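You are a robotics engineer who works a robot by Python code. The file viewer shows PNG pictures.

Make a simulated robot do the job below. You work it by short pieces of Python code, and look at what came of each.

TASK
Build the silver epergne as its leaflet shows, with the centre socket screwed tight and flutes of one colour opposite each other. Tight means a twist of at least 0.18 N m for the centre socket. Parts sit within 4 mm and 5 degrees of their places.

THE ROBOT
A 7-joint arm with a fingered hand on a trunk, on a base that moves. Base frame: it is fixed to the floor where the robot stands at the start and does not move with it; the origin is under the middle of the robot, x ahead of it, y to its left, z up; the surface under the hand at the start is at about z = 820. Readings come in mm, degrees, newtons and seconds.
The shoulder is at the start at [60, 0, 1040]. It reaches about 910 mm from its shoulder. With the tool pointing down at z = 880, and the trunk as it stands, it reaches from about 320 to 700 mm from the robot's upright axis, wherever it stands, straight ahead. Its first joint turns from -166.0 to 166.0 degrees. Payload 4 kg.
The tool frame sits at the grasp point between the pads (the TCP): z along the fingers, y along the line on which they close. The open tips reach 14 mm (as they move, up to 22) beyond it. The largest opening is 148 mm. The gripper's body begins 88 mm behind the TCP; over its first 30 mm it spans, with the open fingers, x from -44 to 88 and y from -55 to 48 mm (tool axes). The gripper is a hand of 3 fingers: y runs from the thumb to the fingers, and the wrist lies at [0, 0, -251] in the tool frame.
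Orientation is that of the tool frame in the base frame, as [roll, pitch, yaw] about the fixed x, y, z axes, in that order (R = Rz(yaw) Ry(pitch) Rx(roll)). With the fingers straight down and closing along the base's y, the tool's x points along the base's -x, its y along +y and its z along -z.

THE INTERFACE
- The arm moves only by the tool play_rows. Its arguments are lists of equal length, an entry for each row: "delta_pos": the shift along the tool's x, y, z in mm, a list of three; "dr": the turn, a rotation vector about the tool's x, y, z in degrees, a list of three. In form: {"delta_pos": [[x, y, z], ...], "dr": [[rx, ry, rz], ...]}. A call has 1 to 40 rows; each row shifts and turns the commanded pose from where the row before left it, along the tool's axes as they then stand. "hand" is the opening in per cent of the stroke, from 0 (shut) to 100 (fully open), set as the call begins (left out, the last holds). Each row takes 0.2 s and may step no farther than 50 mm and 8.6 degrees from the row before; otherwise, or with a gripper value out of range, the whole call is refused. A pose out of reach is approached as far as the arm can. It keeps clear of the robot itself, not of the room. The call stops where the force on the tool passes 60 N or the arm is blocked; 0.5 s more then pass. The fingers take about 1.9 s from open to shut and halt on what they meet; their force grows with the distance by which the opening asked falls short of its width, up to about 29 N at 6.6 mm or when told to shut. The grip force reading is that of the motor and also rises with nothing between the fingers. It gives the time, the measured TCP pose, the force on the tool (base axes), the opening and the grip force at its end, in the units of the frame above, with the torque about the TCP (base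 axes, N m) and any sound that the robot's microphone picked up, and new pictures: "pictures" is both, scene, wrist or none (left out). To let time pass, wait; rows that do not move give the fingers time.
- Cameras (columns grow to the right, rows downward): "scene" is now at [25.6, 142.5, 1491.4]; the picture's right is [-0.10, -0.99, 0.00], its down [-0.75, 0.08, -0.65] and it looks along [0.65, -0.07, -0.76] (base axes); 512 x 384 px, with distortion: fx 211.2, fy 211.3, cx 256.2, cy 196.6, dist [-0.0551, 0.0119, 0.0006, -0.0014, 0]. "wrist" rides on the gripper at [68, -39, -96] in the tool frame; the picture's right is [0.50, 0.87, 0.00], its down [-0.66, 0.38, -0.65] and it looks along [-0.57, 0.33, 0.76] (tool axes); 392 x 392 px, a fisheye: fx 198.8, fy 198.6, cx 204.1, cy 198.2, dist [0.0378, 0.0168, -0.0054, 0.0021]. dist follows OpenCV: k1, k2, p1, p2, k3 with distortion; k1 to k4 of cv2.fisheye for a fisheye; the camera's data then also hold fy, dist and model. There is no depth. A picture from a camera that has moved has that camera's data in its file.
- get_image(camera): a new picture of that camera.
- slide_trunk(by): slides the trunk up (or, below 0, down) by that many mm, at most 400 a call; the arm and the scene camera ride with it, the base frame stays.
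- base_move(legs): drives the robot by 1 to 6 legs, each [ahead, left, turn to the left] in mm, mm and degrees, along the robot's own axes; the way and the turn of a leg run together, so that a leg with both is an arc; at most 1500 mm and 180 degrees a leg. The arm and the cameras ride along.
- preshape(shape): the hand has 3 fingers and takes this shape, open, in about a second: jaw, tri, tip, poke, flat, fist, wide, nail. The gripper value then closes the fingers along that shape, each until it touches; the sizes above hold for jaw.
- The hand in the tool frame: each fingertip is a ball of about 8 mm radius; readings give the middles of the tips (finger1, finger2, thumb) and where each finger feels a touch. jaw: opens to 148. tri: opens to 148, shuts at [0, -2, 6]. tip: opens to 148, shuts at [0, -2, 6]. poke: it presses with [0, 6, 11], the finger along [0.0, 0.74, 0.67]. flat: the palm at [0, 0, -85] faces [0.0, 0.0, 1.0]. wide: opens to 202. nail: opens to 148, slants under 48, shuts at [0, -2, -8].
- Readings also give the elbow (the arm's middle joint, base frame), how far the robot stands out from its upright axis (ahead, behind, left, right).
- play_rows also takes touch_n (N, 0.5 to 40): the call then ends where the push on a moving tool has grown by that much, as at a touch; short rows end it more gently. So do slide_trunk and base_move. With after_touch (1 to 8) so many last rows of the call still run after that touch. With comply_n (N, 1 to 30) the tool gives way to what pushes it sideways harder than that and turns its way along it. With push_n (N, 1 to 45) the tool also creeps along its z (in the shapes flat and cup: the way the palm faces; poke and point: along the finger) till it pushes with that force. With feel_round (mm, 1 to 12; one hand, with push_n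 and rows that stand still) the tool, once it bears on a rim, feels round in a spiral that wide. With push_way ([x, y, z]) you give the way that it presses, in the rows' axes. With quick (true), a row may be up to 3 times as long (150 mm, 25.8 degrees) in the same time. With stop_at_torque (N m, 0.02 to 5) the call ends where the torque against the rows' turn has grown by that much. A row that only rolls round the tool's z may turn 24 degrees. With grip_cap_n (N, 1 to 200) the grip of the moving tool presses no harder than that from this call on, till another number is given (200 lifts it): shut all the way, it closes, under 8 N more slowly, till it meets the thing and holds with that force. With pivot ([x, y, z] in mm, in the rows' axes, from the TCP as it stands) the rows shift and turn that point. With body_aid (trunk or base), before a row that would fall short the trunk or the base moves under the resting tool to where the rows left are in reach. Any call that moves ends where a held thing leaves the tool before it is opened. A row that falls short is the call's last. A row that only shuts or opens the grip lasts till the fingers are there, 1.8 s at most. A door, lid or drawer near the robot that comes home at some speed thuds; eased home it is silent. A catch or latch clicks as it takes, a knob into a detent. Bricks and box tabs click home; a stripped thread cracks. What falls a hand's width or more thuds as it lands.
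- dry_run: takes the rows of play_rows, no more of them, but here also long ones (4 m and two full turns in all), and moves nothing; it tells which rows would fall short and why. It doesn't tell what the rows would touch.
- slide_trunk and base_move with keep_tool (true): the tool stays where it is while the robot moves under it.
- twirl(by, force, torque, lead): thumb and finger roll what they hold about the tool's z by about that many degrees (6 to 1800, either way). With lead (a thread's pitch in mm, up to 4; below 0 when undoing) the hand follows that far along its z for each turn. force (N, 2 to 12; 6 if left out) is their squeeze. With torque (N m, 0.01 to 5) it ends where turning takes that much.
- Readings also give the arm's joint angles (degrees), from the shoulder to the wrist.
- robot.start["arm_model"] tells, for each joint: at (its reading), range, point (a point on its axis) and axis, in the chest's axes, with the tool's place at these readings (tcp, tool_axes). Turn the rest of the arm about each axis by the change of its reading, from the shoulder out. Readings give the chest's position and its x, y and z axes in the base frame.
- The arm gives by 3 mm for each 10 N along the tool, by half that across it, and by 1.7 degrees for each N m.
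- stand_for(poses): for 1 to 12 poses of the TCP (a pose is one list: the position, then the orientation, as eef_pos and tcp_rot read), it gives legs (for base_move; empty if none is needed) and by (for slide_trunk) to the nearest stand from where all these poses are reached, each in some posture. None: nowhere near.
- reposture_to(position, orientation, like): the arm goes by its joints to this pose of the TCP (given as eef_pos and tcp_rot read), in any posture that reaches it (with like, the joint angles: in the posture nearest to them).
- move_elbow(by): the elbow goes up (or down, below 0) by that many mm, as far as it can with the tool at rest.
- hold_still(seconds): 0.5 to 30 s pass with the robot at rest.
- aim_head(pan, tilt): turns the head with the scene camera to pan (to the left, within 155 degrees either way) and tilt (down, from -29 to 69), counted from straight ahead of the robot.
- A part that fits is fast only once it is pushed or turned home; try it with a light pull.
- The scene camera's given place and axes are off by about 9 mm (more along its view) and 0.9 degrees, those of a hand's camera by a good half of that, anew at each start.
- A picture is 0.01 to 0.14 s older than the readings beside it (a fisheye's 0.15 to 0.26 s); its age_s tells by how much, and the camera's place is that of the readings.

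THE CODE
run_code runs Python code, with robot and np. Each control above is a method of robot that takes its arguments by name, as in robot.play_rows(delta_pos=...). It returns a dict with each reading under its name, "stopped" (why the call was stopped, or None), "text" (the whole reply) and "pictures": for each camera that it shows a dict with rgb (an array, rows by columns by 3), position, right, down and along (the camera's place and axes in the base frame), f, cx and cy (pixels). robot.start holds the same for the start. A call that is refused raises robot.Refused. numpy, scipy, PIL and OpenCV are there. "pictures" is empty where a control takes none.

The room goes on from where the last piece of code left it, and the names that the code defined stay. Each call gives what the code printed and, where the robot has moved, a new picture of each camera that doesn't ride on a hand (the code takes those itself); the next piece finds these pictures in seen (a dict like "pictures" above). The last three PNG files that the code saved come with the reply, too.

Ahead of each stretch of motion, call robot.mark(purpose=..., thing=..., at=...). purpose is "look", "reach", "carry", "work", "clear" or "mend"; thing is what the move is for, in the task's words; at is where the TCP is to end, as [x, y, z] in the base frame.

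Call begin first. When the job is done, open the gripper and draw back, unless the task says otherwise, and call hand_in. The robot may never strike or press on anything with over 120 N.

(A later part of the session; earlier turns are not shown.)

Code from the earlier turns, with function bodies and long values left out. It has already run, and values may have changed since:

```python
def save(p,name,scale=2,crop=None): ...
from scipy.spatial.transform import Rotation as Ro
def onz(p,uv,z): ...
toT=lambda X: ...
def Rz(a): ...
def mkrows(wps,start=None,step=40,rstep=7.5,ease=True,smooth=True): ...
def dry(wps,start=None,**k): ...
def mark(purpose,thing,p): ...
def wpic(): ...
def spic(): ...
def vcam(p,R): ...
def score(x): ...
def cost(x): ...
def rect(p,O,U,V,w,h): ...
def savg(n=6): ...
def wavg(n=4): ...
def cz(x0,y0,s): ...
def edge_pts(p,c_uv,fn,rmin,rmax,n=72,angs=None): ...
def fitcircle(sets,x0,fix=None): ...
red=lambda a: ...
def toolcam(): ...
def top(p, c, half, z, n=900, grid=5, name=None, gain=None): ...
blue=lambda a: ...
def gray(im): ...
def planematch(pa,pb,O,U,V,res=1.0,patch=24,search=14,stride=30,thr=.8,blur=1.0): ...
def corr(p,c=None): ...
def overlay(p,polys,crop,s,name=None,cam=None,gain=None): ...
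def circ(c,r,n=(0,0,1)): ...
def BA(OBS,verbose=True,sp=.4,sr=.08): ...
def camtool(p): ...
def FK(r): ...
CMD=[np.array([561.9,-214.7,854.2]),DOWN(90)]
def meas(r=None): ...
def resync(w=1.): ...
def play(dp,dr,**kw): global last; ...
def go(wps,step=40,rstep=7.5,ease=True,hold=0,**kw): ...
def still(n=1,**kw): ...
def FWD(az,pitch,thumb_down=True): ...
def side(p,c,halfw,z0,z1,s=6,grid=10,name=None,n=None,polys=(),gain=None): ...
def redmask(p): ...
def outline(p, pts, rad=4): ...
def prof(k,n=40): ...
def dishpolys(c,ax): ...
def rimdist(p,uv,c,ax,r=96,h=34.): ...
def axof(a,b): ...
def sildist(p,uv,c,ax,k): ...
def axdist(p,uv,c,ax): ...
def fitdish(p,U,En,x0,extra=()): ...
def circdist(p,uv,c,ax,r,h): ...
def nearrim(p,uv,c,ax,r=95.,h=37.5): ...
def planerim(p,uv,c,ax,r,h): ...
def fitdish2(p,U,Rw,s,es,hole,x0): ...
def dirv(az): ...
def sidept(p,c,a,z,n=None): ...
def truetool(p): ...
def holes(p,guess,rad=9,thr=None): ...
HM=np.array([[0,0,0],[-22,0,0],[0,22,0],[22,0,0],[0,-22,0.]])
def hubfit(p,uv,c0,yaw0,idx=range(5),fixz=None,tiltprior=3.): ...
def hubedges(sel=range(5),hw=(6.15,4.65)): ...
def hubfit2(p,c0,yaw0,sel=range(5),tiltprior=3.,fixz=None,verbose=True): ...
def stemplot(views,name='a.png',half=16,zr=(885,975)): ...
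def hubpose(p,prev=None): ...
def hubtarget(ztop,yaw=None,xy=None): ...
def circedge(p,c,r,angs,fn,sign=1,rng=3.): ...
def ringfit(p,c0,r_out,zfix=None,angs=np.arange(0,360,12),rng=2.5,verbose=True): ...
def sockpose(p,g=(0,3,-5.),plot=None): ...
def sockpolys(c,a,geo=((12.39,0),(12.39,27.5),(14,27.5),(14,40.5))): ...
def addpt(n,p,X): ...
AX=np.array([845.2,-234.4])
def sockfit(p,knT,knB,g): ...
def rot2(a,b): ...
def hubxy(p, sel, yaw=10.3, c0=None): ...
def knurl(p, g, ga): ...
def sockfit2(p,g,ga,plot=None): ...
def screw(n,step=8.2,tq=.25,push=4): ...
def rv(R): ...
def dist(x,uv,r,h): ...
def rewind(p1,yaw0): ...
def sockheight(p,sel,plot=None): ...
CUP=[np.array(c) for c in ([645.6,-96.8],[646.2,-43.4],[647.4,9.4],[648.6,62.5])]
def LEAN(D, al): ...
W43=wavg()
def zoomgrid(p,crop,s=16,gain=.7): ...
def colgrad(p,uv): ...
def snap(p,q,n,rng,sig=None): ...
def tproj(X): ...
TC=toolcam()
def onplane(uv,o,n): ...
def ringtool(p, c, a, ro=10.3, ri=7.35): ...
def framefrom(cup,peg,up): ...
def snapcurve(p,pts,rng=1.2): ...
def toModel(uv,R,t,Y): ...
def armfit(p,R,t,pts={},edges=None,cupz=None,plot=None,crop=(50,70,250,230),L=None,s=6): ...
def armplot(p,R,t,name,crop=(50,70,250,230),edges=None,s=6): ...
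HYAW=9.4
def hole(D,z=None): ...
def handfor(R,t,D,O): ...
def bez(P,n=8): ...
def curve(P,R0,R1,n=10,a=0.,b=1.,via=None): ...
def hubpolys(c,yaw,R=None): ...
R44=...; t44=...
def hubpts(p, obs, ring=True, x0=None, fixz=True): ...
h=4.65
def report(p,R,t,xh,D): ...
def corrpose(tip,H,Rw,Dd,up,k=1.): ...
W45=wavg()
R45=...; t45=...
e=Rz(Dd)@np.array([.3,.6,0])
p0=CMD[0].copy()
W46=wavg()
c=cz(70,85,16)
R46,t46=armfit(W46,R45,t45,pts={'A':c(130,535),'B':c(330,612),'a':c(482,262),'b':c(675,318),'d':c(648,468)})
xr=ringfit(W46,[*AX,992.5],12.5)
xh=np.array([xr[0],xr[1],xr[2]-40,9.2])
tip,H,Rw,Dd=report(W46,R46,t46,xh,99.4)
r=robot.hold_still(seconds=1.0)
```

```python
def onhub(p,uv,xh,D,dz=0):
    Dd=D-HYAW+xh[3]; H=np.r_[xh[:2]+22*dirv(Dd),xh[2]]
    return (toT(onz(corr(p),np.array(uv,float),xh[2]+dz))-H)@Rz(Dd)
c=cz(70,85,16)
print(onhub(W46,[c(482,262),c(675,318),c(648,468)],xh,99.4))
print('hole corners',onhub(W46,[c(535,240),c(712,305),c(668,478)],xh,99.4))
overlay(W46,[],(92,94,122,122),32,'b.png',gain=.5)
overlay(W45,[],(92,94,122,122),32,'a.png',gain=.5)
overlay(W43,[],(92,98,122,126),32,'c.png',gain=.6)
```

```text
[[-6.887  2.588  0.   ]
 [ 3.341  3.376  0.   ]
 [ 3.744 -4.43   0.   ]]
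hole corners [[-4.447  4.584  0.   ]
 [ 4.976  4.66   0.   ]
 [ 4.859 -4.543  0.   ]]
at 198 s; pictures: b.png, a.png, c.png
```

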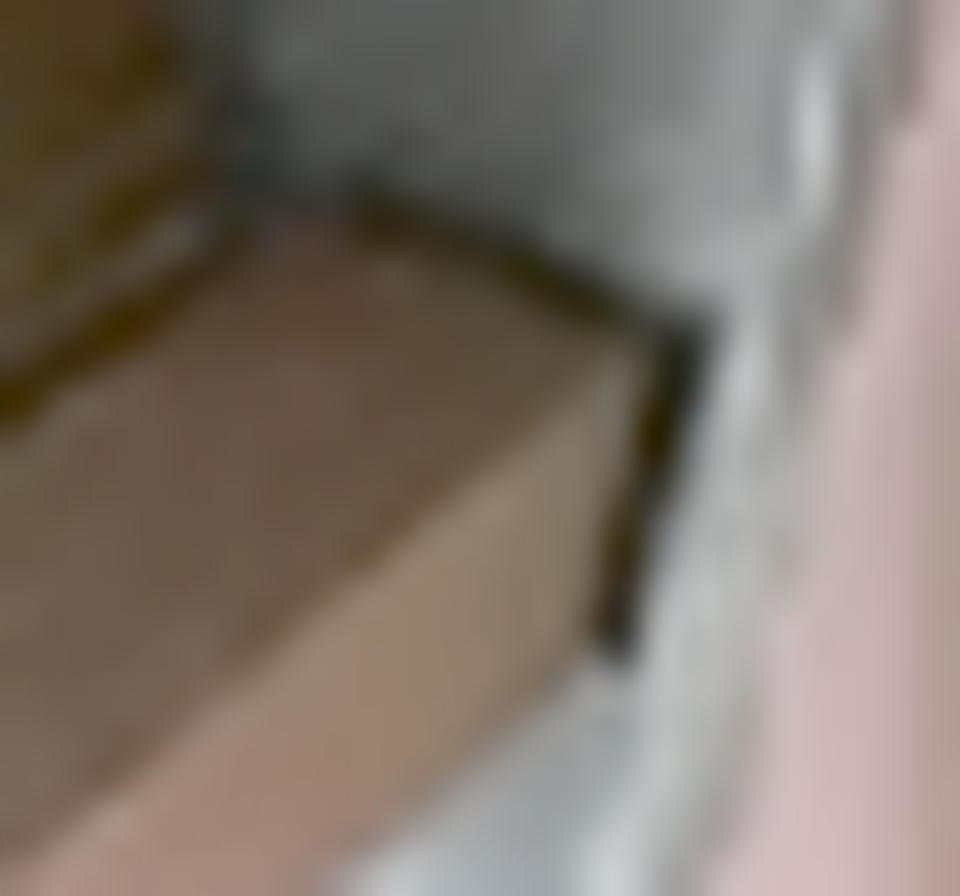

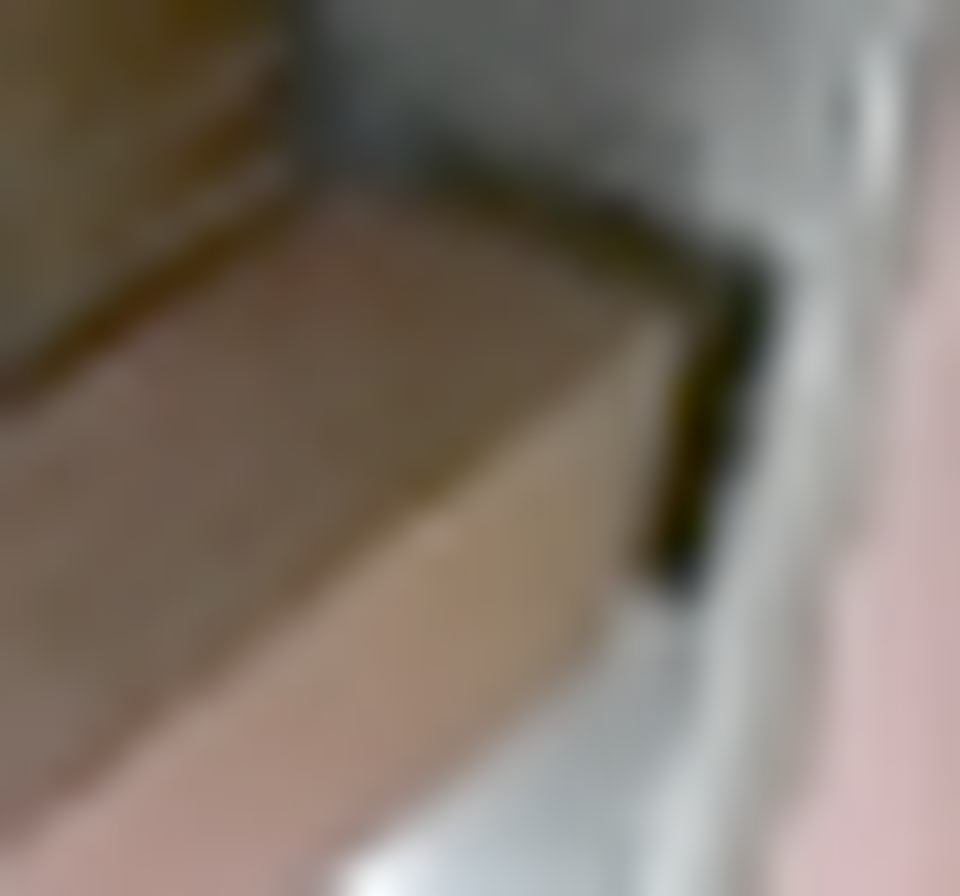

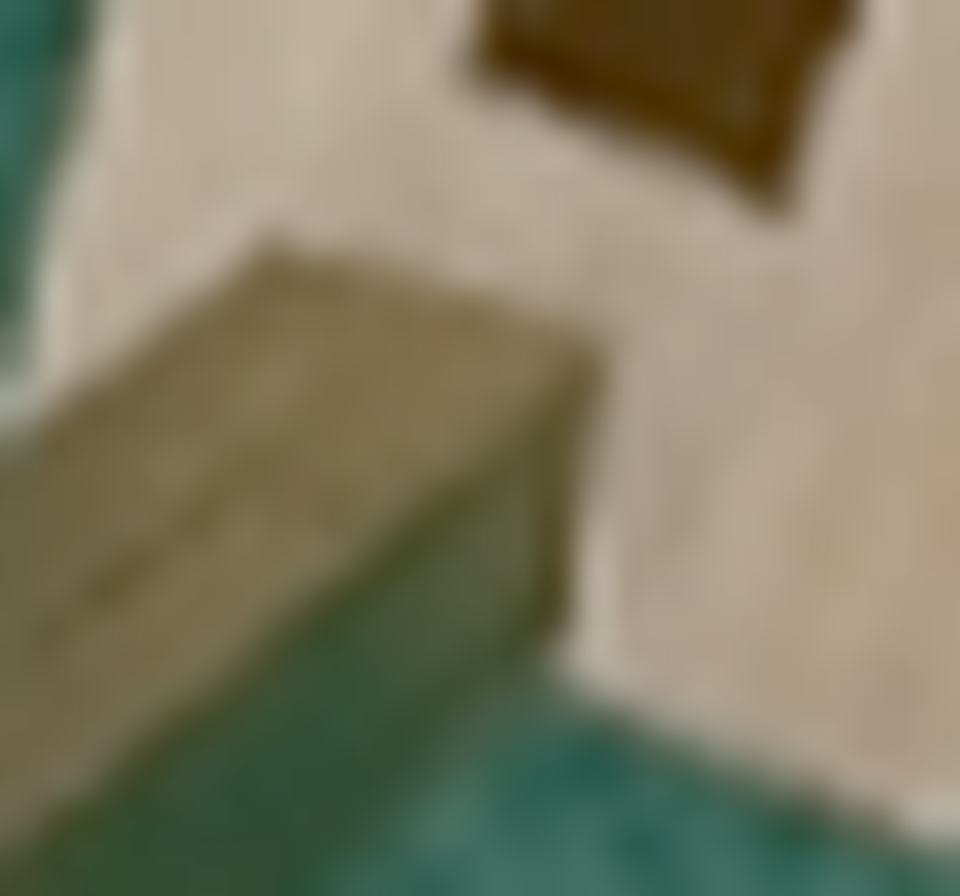

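```python
e=Rz(Dd)@np.array([1.2,1.1,0])
p0=CMD[0].copy()
go([(p0+e,None),(p0+e+[0,0,-5],None)],step=1.0,ease=False,hold=3,touch_n=2.5,pictures='none')
W47=wavg(); armplot(W47,R46,t46,'a.png'); overlay(W47,[],(70,85,130,145),16,'b.png',gain=.6)
```

```text
t 200.9 stopped: None | pT [ 826.035 -128.13   993.4  ] z [0.056, -0.034, -0.998] yaw 95.9 | F_T [ 0.357 -1.167 -0.8  ] M [-0.04, -0.01, -0.03] gap 15.1 grip 20.7
    {'mean force': [-0.03, -0.16, -0.53], 'shape': 'jaw', 'fingertips': [[12.2, 8.0, 5.3], [-12.5, 8.8, 5.6], [-0.3, -14.4, 4.0]], 'touch': [[7.7, 6.0, 4.3], [-8.8, 6.0, 5.7], [-1.6, -9.0, 6.1]], 'joint angles': [17.1, 56.7, -1.9, 48.1, -2.2, 76.0, -23.4], "joints allow a turn about the tool's z of": [210.0, -160.0]}
    cmd [ 825.536 -127.841  993.918] meas-cmd [ 0.449 -0.317  0.217] [0.01, -0.02, -0.04]
at 201 s; pictures: scene, a.png, b.png
```

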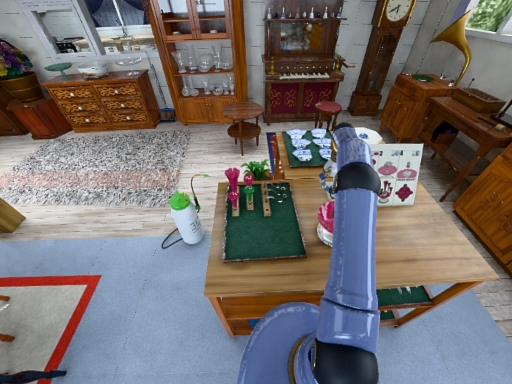

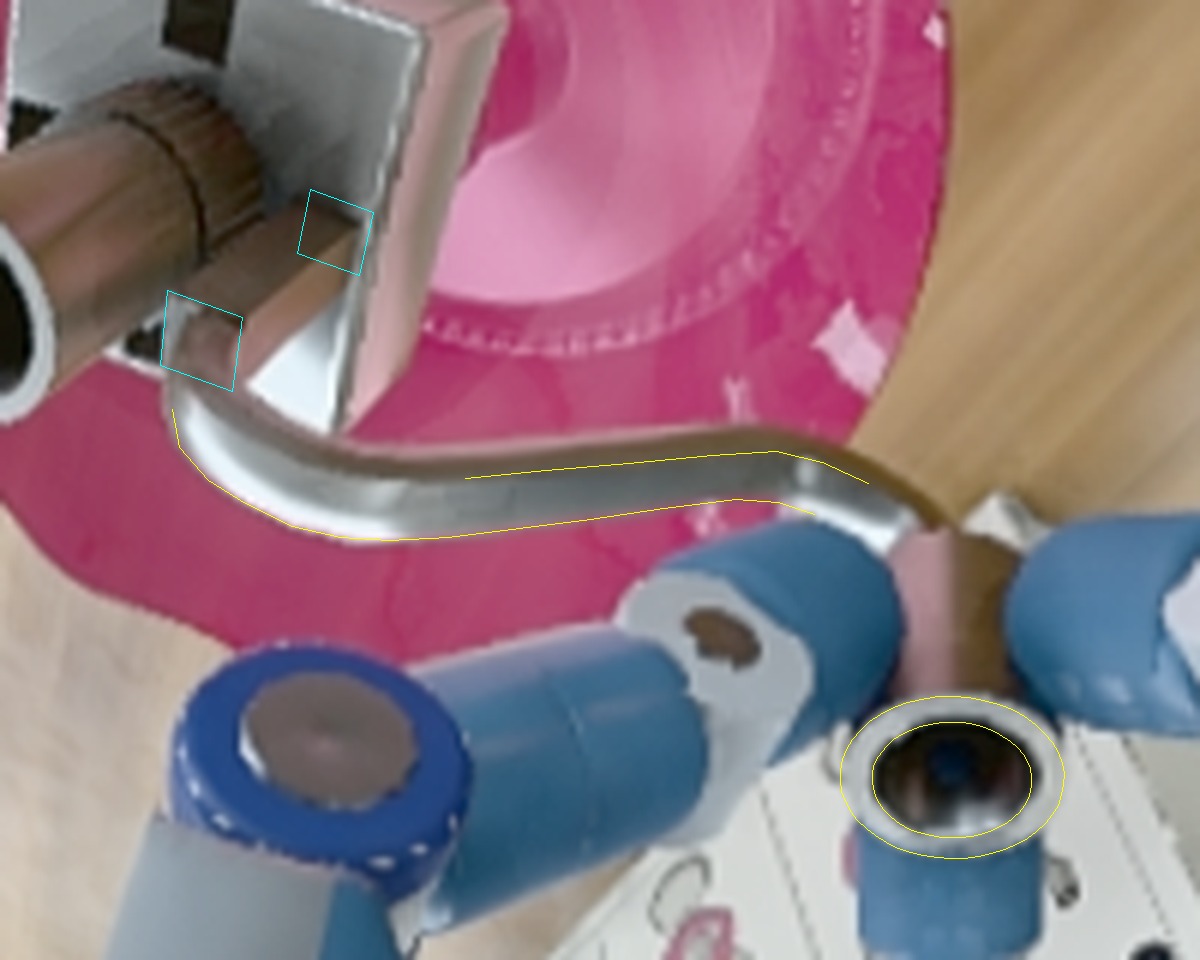

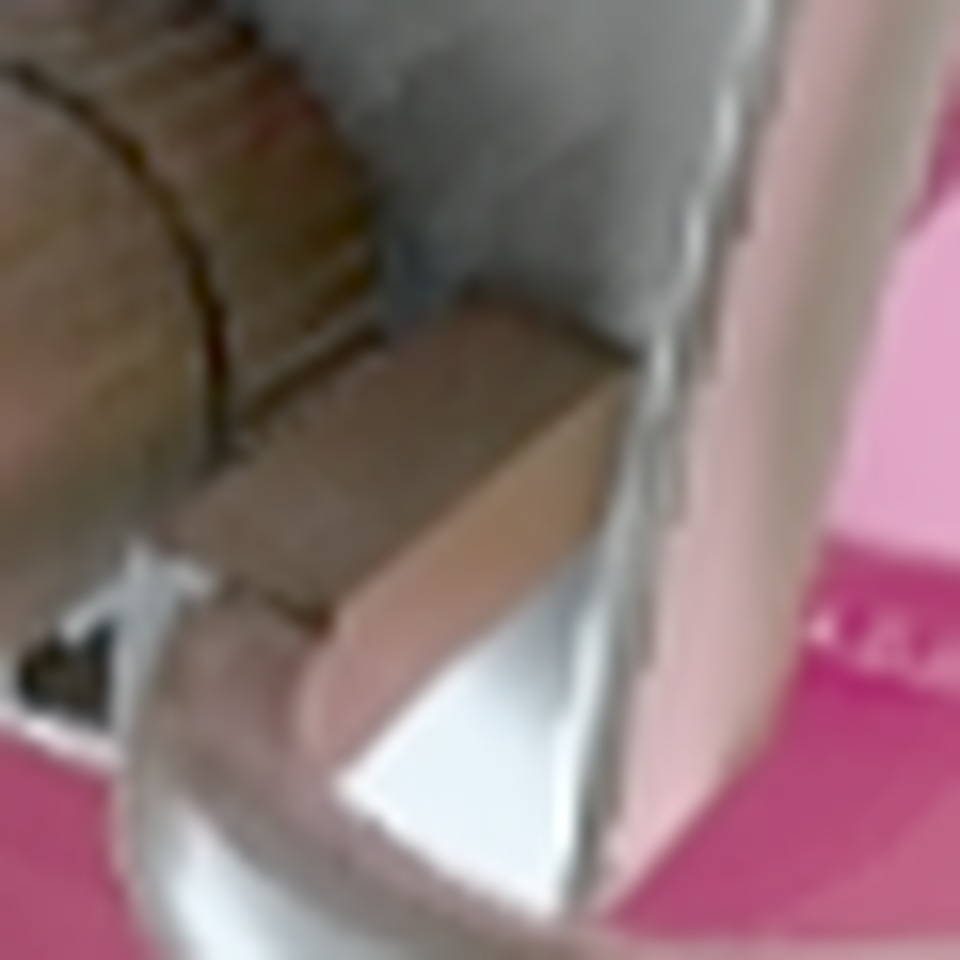

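```python
dR=Ro.from_rotvec(Rz(Dd)@[0,-1.2,0],degrees=True).as_matrix()
Hh=hole(99.4); p1=Hh+dR@(CMD[0]-Hh); R1=dR@CMD[1]; print(p1-CMD[0])
go([(p1+[0,0,-5],R1),(p1+[0,0,-27],R1)],step=2.5,ease=False,hold=0,touch_n=3.5,pictures='none')
W48=wavg(); armplot(W48,R46,t46,'a.png'); save(W48,'w.png',2)
```

```text
[ 0.142 -0.875  1.799]
t 202.9 stopped: stopped in row 7: the force on the tool changed by as much as was asked; the commanded pose now lies on the row's line, as far along as the tool got | pT [ 824.328 -128.206  983.6  ] z [0.056, -0.015, -0.998] yaw 95.8 | F_T [-0.252 -0.128  1.1  ] M [0.01, 0.03, -0.01] gap 15.5 grip 19.9
    {'shape': 'jaw', 'fingertips': [[12.2, 8.0, 5.3], [-14.2, 8.7, 6.3], [-0.3, -14.4, 4.0]], 'touch': [[8.8, 7.2, 4.7], [-9.8, 5.7, 5.8], [-1.9, -9.4, 5.4]], 'joint angles': [17.2, 55.8, -1.8, 51.9, -2.0, 72.1, -23.3], "joints allow a turn about the tool's z of": [210.0, -160.0], 'stopped in row 7': "the force on the tool changed by as much as was asked; the commanded pose now lies on the row's line, as far along as the tool got"}
    cmd [ 825.677 -128.716  968.717] meas-cmd [-0.772  0.147 14.704] [-0.1, -0.2, -0.09]
    resynced
at 203 s; pictures: scene, a.png, w.png
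```

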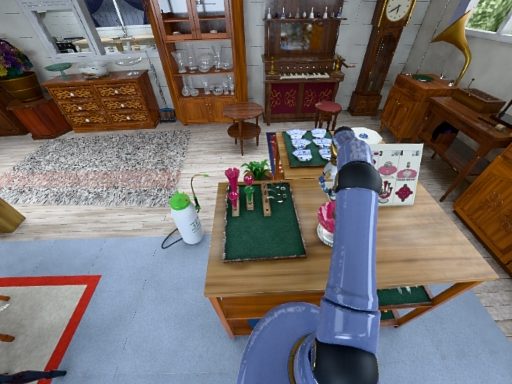

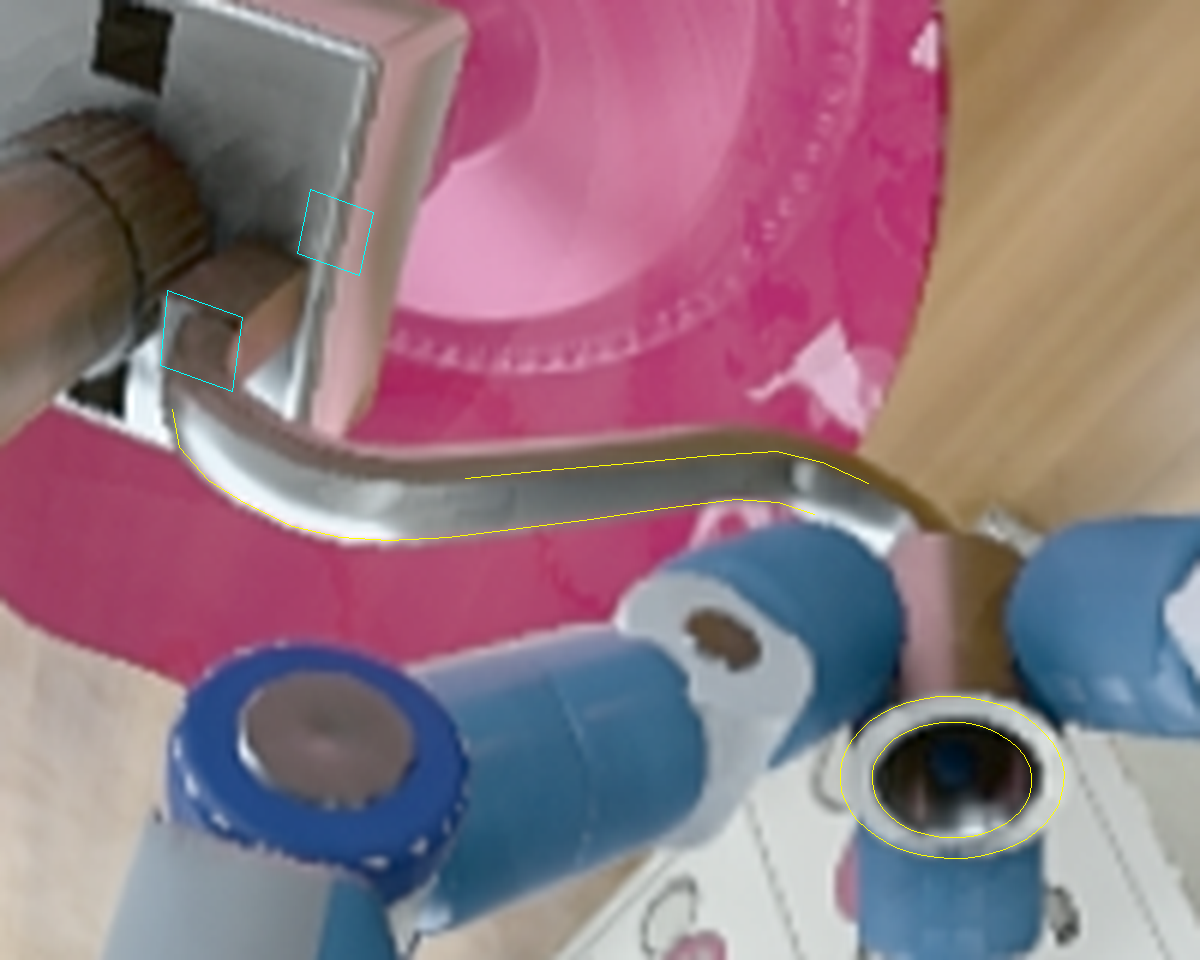

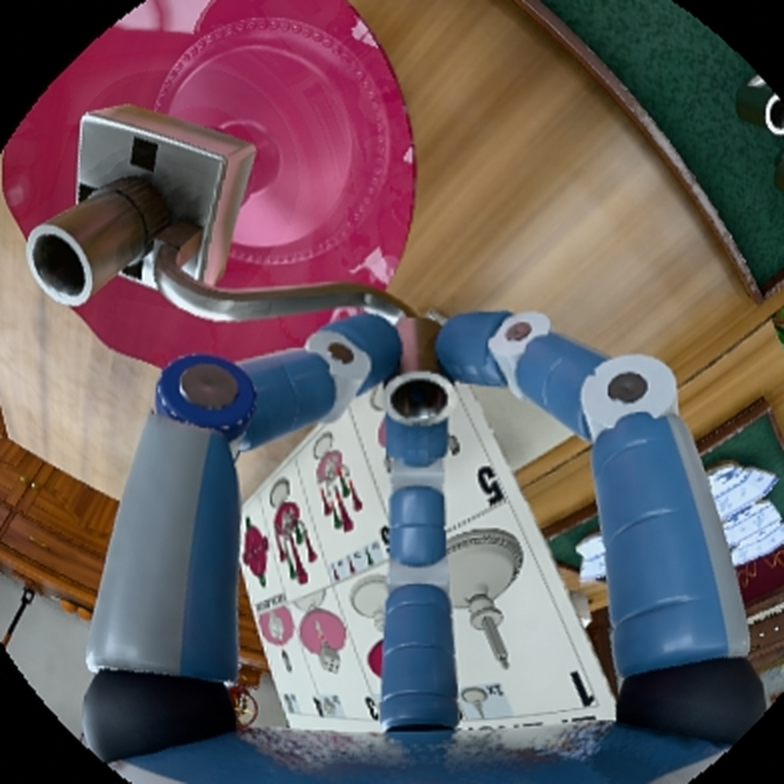

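```python
c=cz(50,70,6)
R48,t48=armfit(W48,R46,t46,pts={'A':c(164,294),'B':c(239,321)},plot='a.png')
xr=ringfit(W48,[*AX,992.5],12.5)
xh=np.array([xr[0],xr[1],xr[2]-40,9.2])
tip,H,Rw,Dd=report(W48,R48,t48,xh,99.4)
overlay(W48,hubpolys(xh[:3],xh[3])+[(xh[:3]+np.array([[-28.5,28.5,-z] for z in (0,10,20,30)])@Rz(9.2).T,'cyan')]+[(xh[:3]+np.array([[-28.5,28.5,-z]])@Rz(9.2).T,'yellow') for z in (10,20,30)],(25,45,135,155),10,'c.png',gain=.7)
side(W48,[*AX],70,915,1010,s=8,name='b.png',n=dirv(9.2),gain=.7);
```

```text
cup [ 0.05   1.599 -8.734] peg [ -4.421 -82.561  29.778] pts res [[-0.0, -0.2], [0.1, 0.1]] rms 0.52
ring [845.54, -233.29, 991.99, 12.5] 0.05
tip - hole (out, side, up) [  0.897   0.033 -13.808]  turn (roll,pitch,yaw) [-1.651  1.065  0.317]
at 203 s; pictures: a.png, c.png, b.png
```

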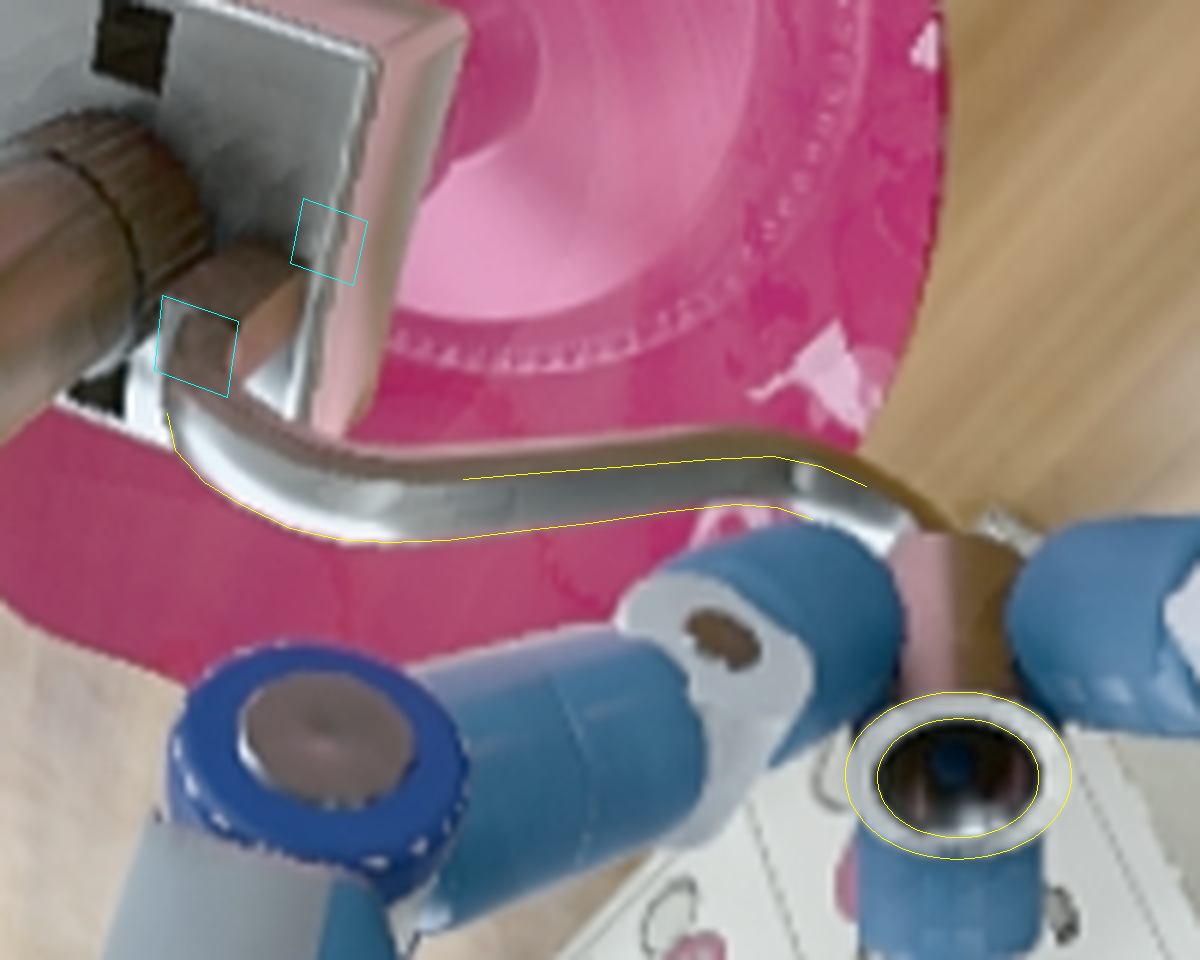

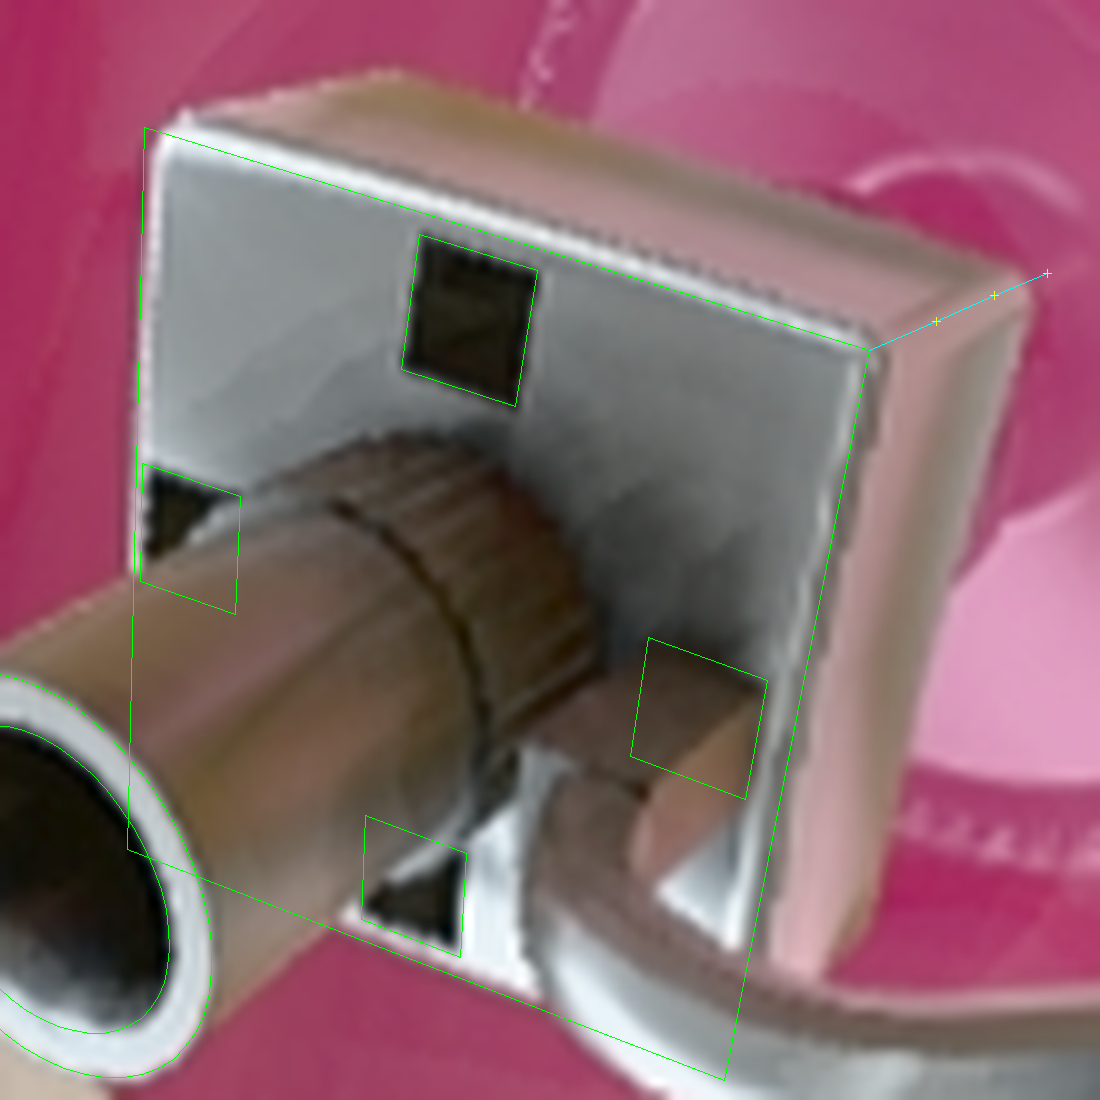

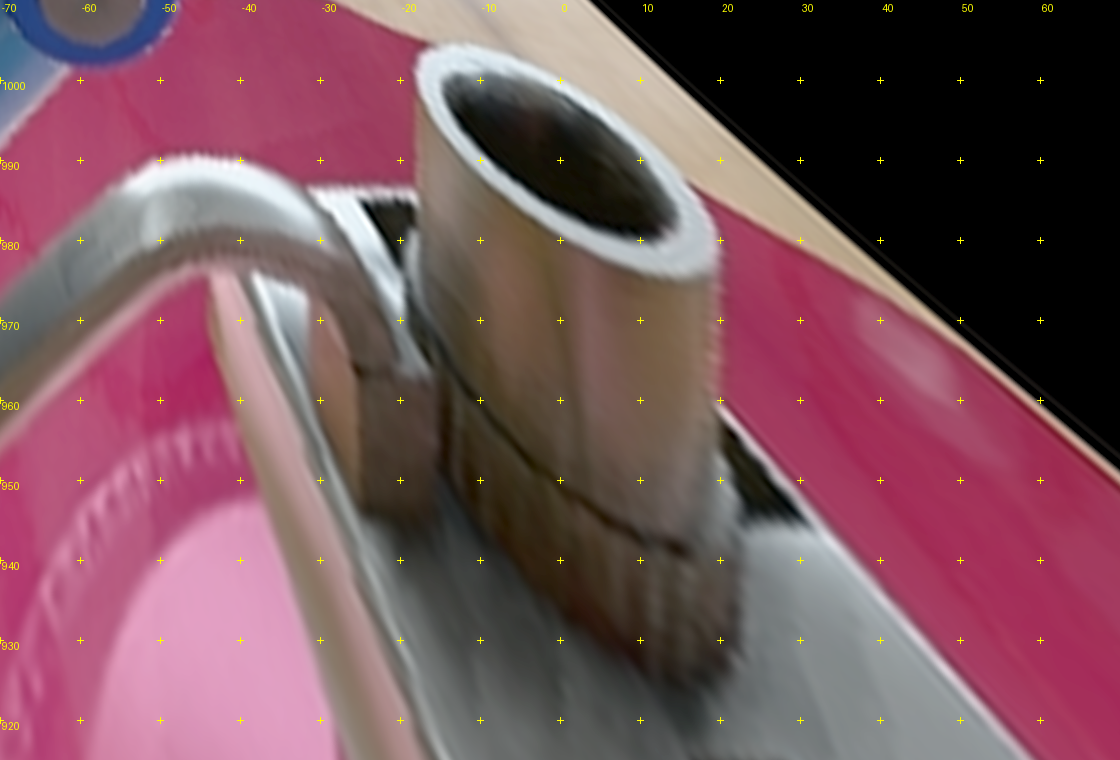

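```python
mark('work','press branch 1 home in the hub',CMD[0])
dR=Ro.from_rotvec(Rz(Dd)@[0,-2.2,0],degrees=True).as_matrix()
Pv=hole(99.4)+np.r_[84*dirv(99.4),-8]; p1=Pv+dR@(CMD[0]-Pv); R1=dR@CMD[1]; print(p1-CMD[0])
go([(p1,R1)],step=2,rstep=.8,ease=False,hold=3,pictures='none')
W49=wavg(); armplot(W49,R48,t48,'a.png')
```

```text
[ 0.239 -1.476  0.037]
t 204.6 stopped: None | pT [ 825.49  -131.423  981.6  ] z [0.052, 0.024, -0.998] yaw 95.8 | F_T [ 0.319 -0.314  0.   ] M [-0.03, 0.02, -0.04] gap 14.7 grip 19.8
    {'mean force': [-0.25, -0.25, -0.45], 'shape': 'jaw', 'fingertips': [[12.2, 8.0, 5.3], [-12.4, 9.0, 6.0], [0.6, -14.6, 5.6]], 'touch': [[7.9, 5.9, 5.5], [-8.9, 5.9, 6.0], [-1.1, -9.1, 6.1]], 'joint angles': [17.9, 53.3, -1.3, 57.0, -1.4, 67.5, -23.8], "joints allow a turn about the tool's z of": [220.0, -160.0]}
    cmd [ 825.144 -130.045  983.458] meas-cmd [ 0.602 -1.205 -1.846] [0.07, -0.05, -0.03]
at 205 s; pictures: scene, a.png
```

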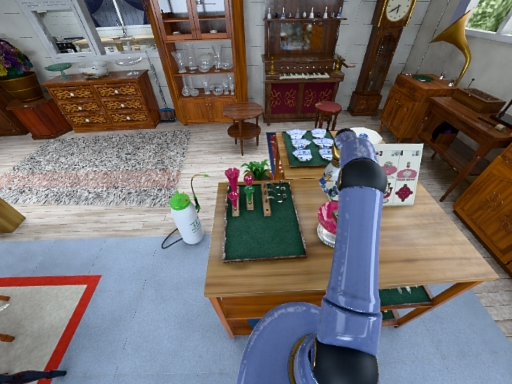

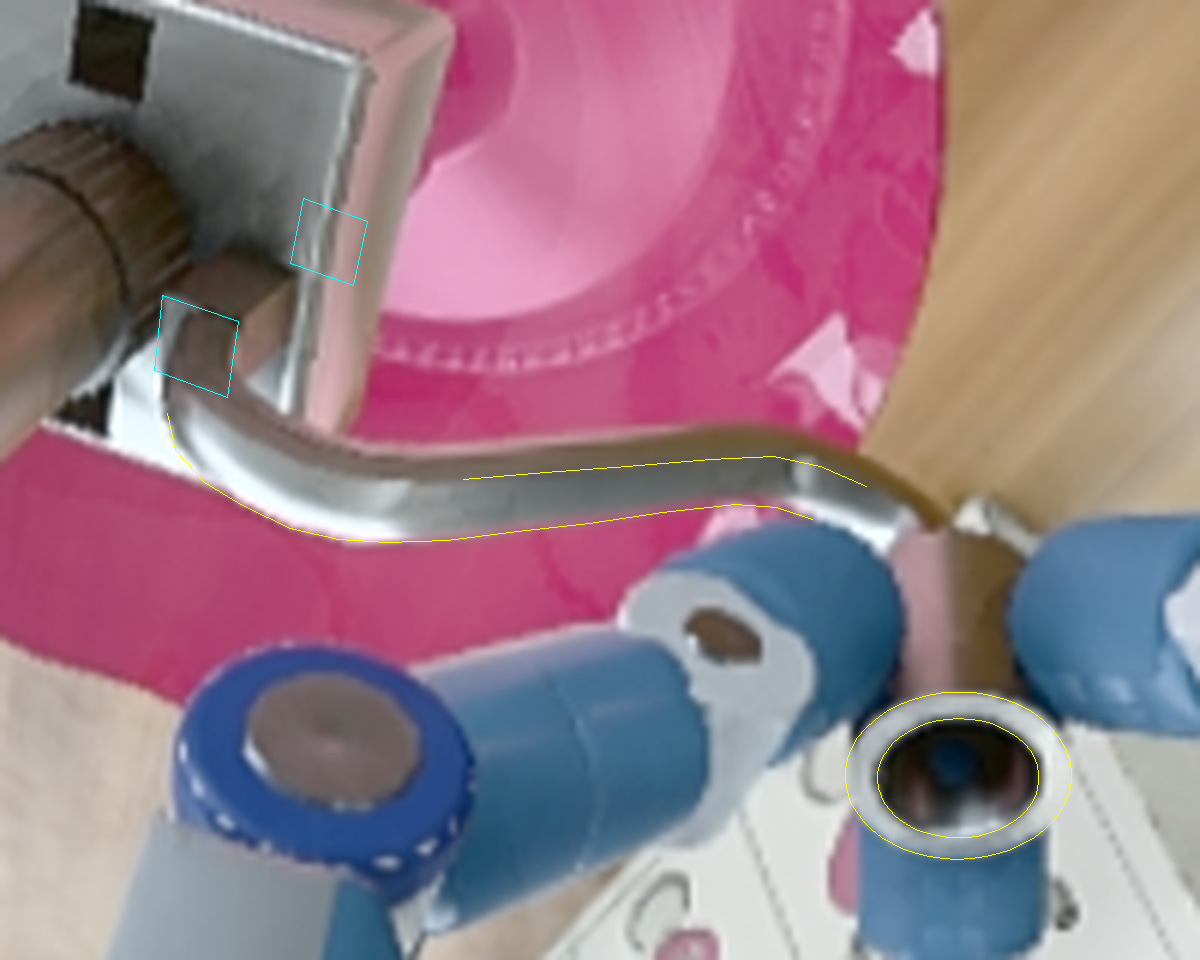

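```python
resync()
go([(CMD[0]+[0,0,-9],None)],step=1.3,ease=False,hold=0,touch_n=3,pictures='none')
W50=wavg(); armplot(W50,R48,t48,'a.png')
xr=ringfit(W50,[*AX,992.5],12.5)
xh=np.array([xr[0],xr[1],xr[2]-40,9.2])
R50,t50=armfit(W50,R46,t46)
tip,H,Rw,Dd=report(W50,R50,t50,xh,99.4)
```

```text
t 206.0 stopped: stopped in row 5: the force on the tool changed by as much as was asked; the commanded pose now lies on the row's line, as far along as the tool got | pT [ 825.16  -129.528  980.   ] z [0.05, 0.023, -0.998] yaw 95.8 | F_T [-0.483  1.103 -0.4  ] M [-0.04, -0.04, -0.04] gap 14.9 grip 19.8
    {'shape': 'jaw', 'fingertips': [[12.2, 8.0, 5.3], [-12.9, 9.0, 5.9], [0.5, -13.9, 4.8]], 'touch': [[8.2, 7.4, 4.4], [-8.6, 6.7, 5.7], [-1.1, -8.6, 6.2]], 'joint angles': [17.8, 53.6, -1.3, 56.8, -1.4, 67.4, -23.7], "joints allow a turn about the tool's z of": [220.0, -160.0], 'stopped in row 5': "the force on the tool changed by as much as was asked; the commanded pose now lies on the row's line, as far along as the tool got"}
    cmd [ 825.746 -131.25   972.612] meas-cmd [-0.56   1.488  7.11 ] [-0.05, 0.04, 0.0]
    resynced
ring [845.76, -234.78, 991.9, 12.5] 0.09
cup [  1.578   1.276 -10.44 ] peg [ -1.703 -83.672  26.425] pts res [] rms 0.72
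tip - hole (out, side, up) [  0.562   3.916 -17.066]  turn (roll,pitch,yaw) [ 1.993 -0.193  0.963]
at 206 s; pictures: scene, a.png
```

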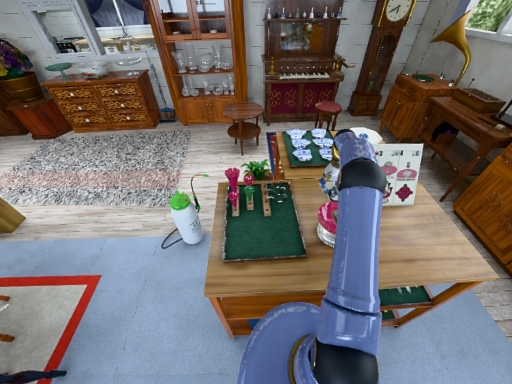

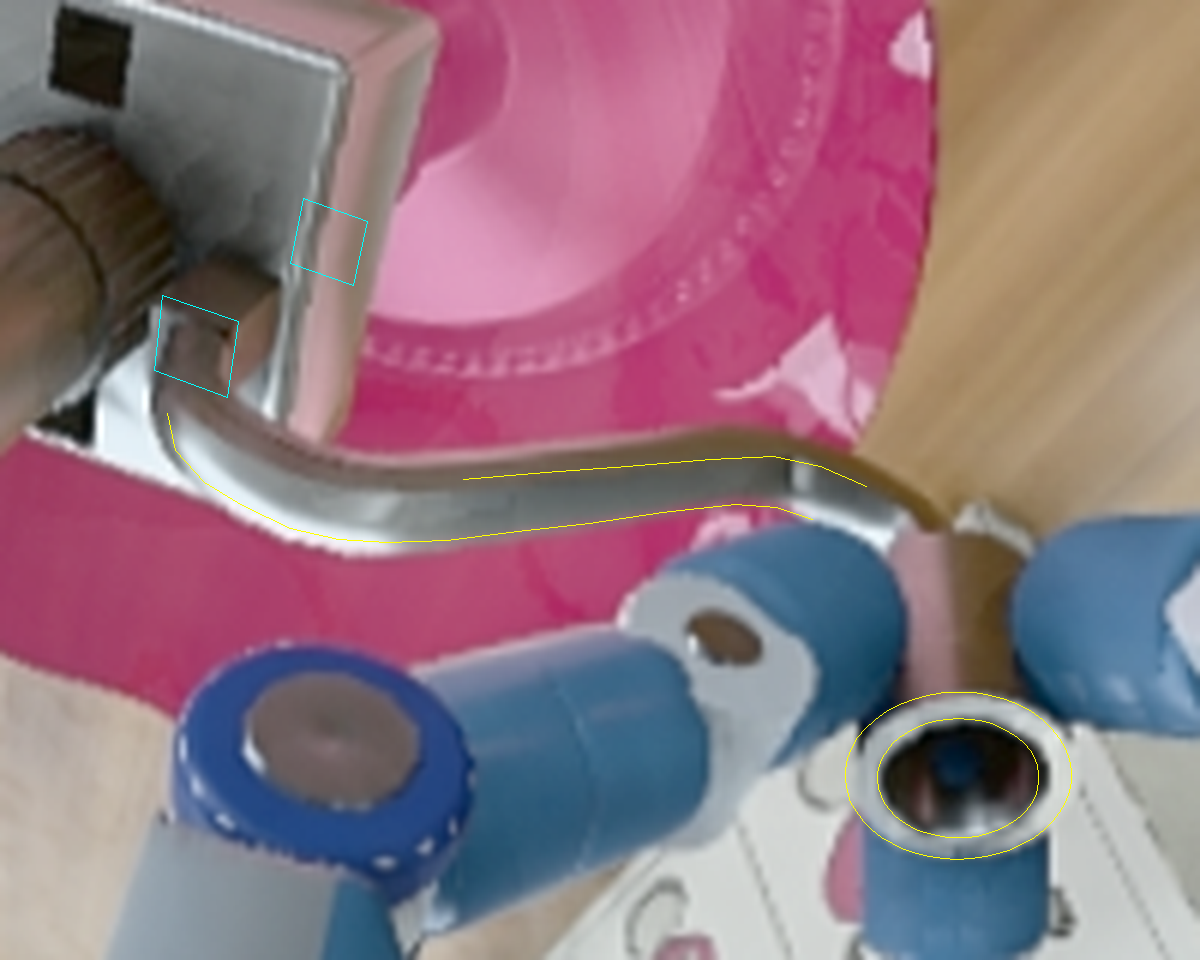

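```python
def shankh(p,uvB,xh,D,off=(4.4,4.4)):
    hs=np.arange(5,30,.1); e=[np.linalg.norm(onhub(p,uvB,xh,D,dz=z)[:2]-off) for z in hs]; i=np.argmin(e); return round(hs[i],1),round(e[i],2)
overlay(W50,[],(70,105,110,145),24,'b.png',gain=.6)
c=cz(50,70,6)
print('W50',shankh(W50,c(232,333),xh,99.4),shankh(W50,c(153,307),xh,99.4,(-4.4,4.4)))
for p_,uv in((W48,c(239,321)),(W49,c(239,320))):
    xr=ringfit(p_,[*AX,992.5],12.5,verbose=False); print(shankh(p_,uv,np.array([xr[0],xr[1],xr[2]-40,9.2]),99.4))
```

```text
W50 (np.float64(12.4), np.float64(0.9)) (np.float64(12.7), np.float64(0.71))
(np.float64(16.2), np.float64(0.59))
(np.float64(13.5), np.float64(0.13))
at 206 s; pictures: b.png
```

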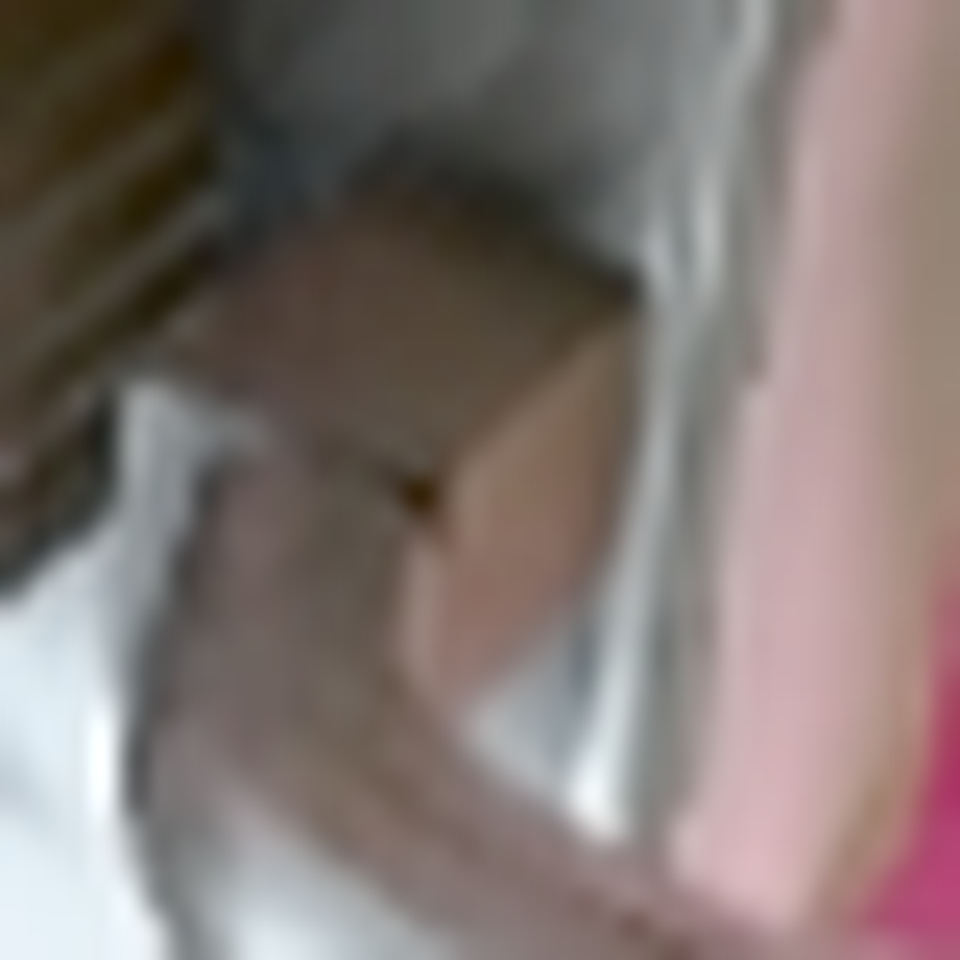

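```python
KS=1.022
def report(p,R,t,xh,D):
    P,Rt=truetool(p); Rw=Rt@R; cam=TC['position']; tt=cam+KS*(t+R@[0,0,-17]-cam)
    Dd=D-HYAW+xh[3]; H=np.r_[xh[:2]+22*dirv(Dd),xh[2]]
    tip=P+Rt@tt; e=Rz(Dd).T@(tip-H); rot=Ro.from_matrix(Rz(Dd).T@Rw).as_rotvec(degrees=True)
    print('tip - hole (out, side, up)',e,' turn (roll,pitch,yaw)',rot); return tip,H,Rw,Dd
print(CUP)
R2=LEAN(-1,8); print(R2[:,2])
C2=np.array([646.2,-43.4,886.5-13.5])
G2=C2-R2@[0,0,5.5]+R2@[0,0.5,0]; A2=G2-R2[:,2]*38
print(G2,A2)
p0=CMD[0]
wp=[(p0+[0,0,30],CMD[1])]+curve([p0+[0,0,30],p0+[-5,2,70],A2+[30,-15,110],A2],CMD[1],R2,10,0.05,.95)
for p,R in wp: print(np.round(p))
d=dry(wp+[(G2,R2),(G2+[0,0,45],R2)],start=CMD)
```

```text
[array([645.6, -96.8]), array([646.2, -43.4]), array([647.4,   9.4]), array([648.6,  62.5])]
[ 0.002  0.139 -0.99 ]
[646.687 -44.174 878.446] [646.594 -49.462 916.077]
[ 825. -130. 1010.]
[ 820. -127. 1020.]
[ 808. -122. 1026.]
[ 790. -114. 1028.]
[ 769. -105. 1026.]
[ 745.  -94. 1019.]
[ 721.  -84. 1008.]
[697. -73. 992.]
[676. -63. 972.]
[659. -55. 947.]
[647. -49. 916.]
17 rows: every row is in reach
fingertips at the last pose, as now bent (base frame): [[634.0, 171.0, 920.0], [642.0, 148.0, 915.0], [617.0, 154.0, 918.0]]
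at 206 s; pictures: scene
```

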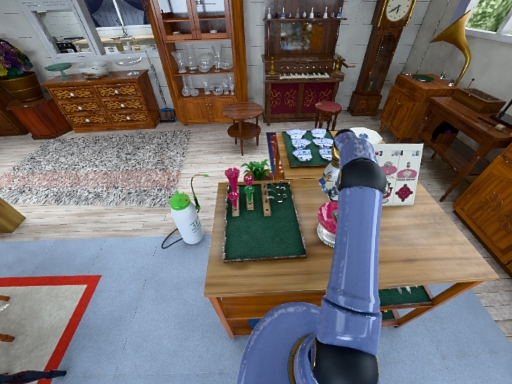

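```python
mark('clear','branch 1',p0+[0,0,30])
dp,dr=mkrows([(p0+[0,0,30],CMD[1])],start=CMD,step=12)
play([[0,0,0]]*2+dp,[[0,0,0]]*2+dr,hand=28,pictures='none')
W51=wavg()
mark('reach','branch 2',G2)
go(wp[1:],step=36,rstep=7.5,hold=1,pictures='none')
W52=wavg(); save(W51,'a.png',2); save(W52,'w.png',2)
```

```text
t 208.7 stopped: None | pT [ 827.599 -130.11  1009.4  ] z [0.05, 0.024, -0.998] yaw 95.8 | F_T [ 0.354 -0.851 -0.2  ] M [0.03, 0.01, -0.01] gap 40.9 grip 0.0
    {'shape': 'jaw', 'fingertips': [[25.1, 15.3, 6.1], [-24.2, 15.5, 6.1], [0.2, -27.4, 6.1]], 'joint angles': [17.9, 52.1, -1.3, 54.3, -1.4, 71.3, -24.0], "joints allow a turn about the tool's z of": [210.0, -160.0]}
    cmd [ 825.186 -129.762 1009.722] meas-cmd [ 1.728 -0.216 -0.332] [0.09, -0.02, 0.04]
t 212.3 stopped: None | pT [646.833 -50.241 914.5  ] z [0.001, 0.137, -0.991] yaw -1.0 | F_T [ 1.393 -0.242  0.   ] M [-0.0, 0.02, 0.0] gap 40.9 grip 0.0
    {'shape': 'jaw', 'fingertips': [[25.1, 15.3, 6.1], [-24.2, 15.5, 6.1], [0.2, -27.4, 6.1]], 'joint angles': [-4.2, 64.0, -16.2, 50.0, 17.1, 60.0, 81.2], "joints allow a turn about the tool's z of": [100.0, -280.0]}
    cmd [646.594 -49.462 916.077] meas-cmd [ 0.389 -1.399 -1.146] [-0.15, 0.09, 0.08]
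at 212 s; pictures: scene, a.png, w.png
```

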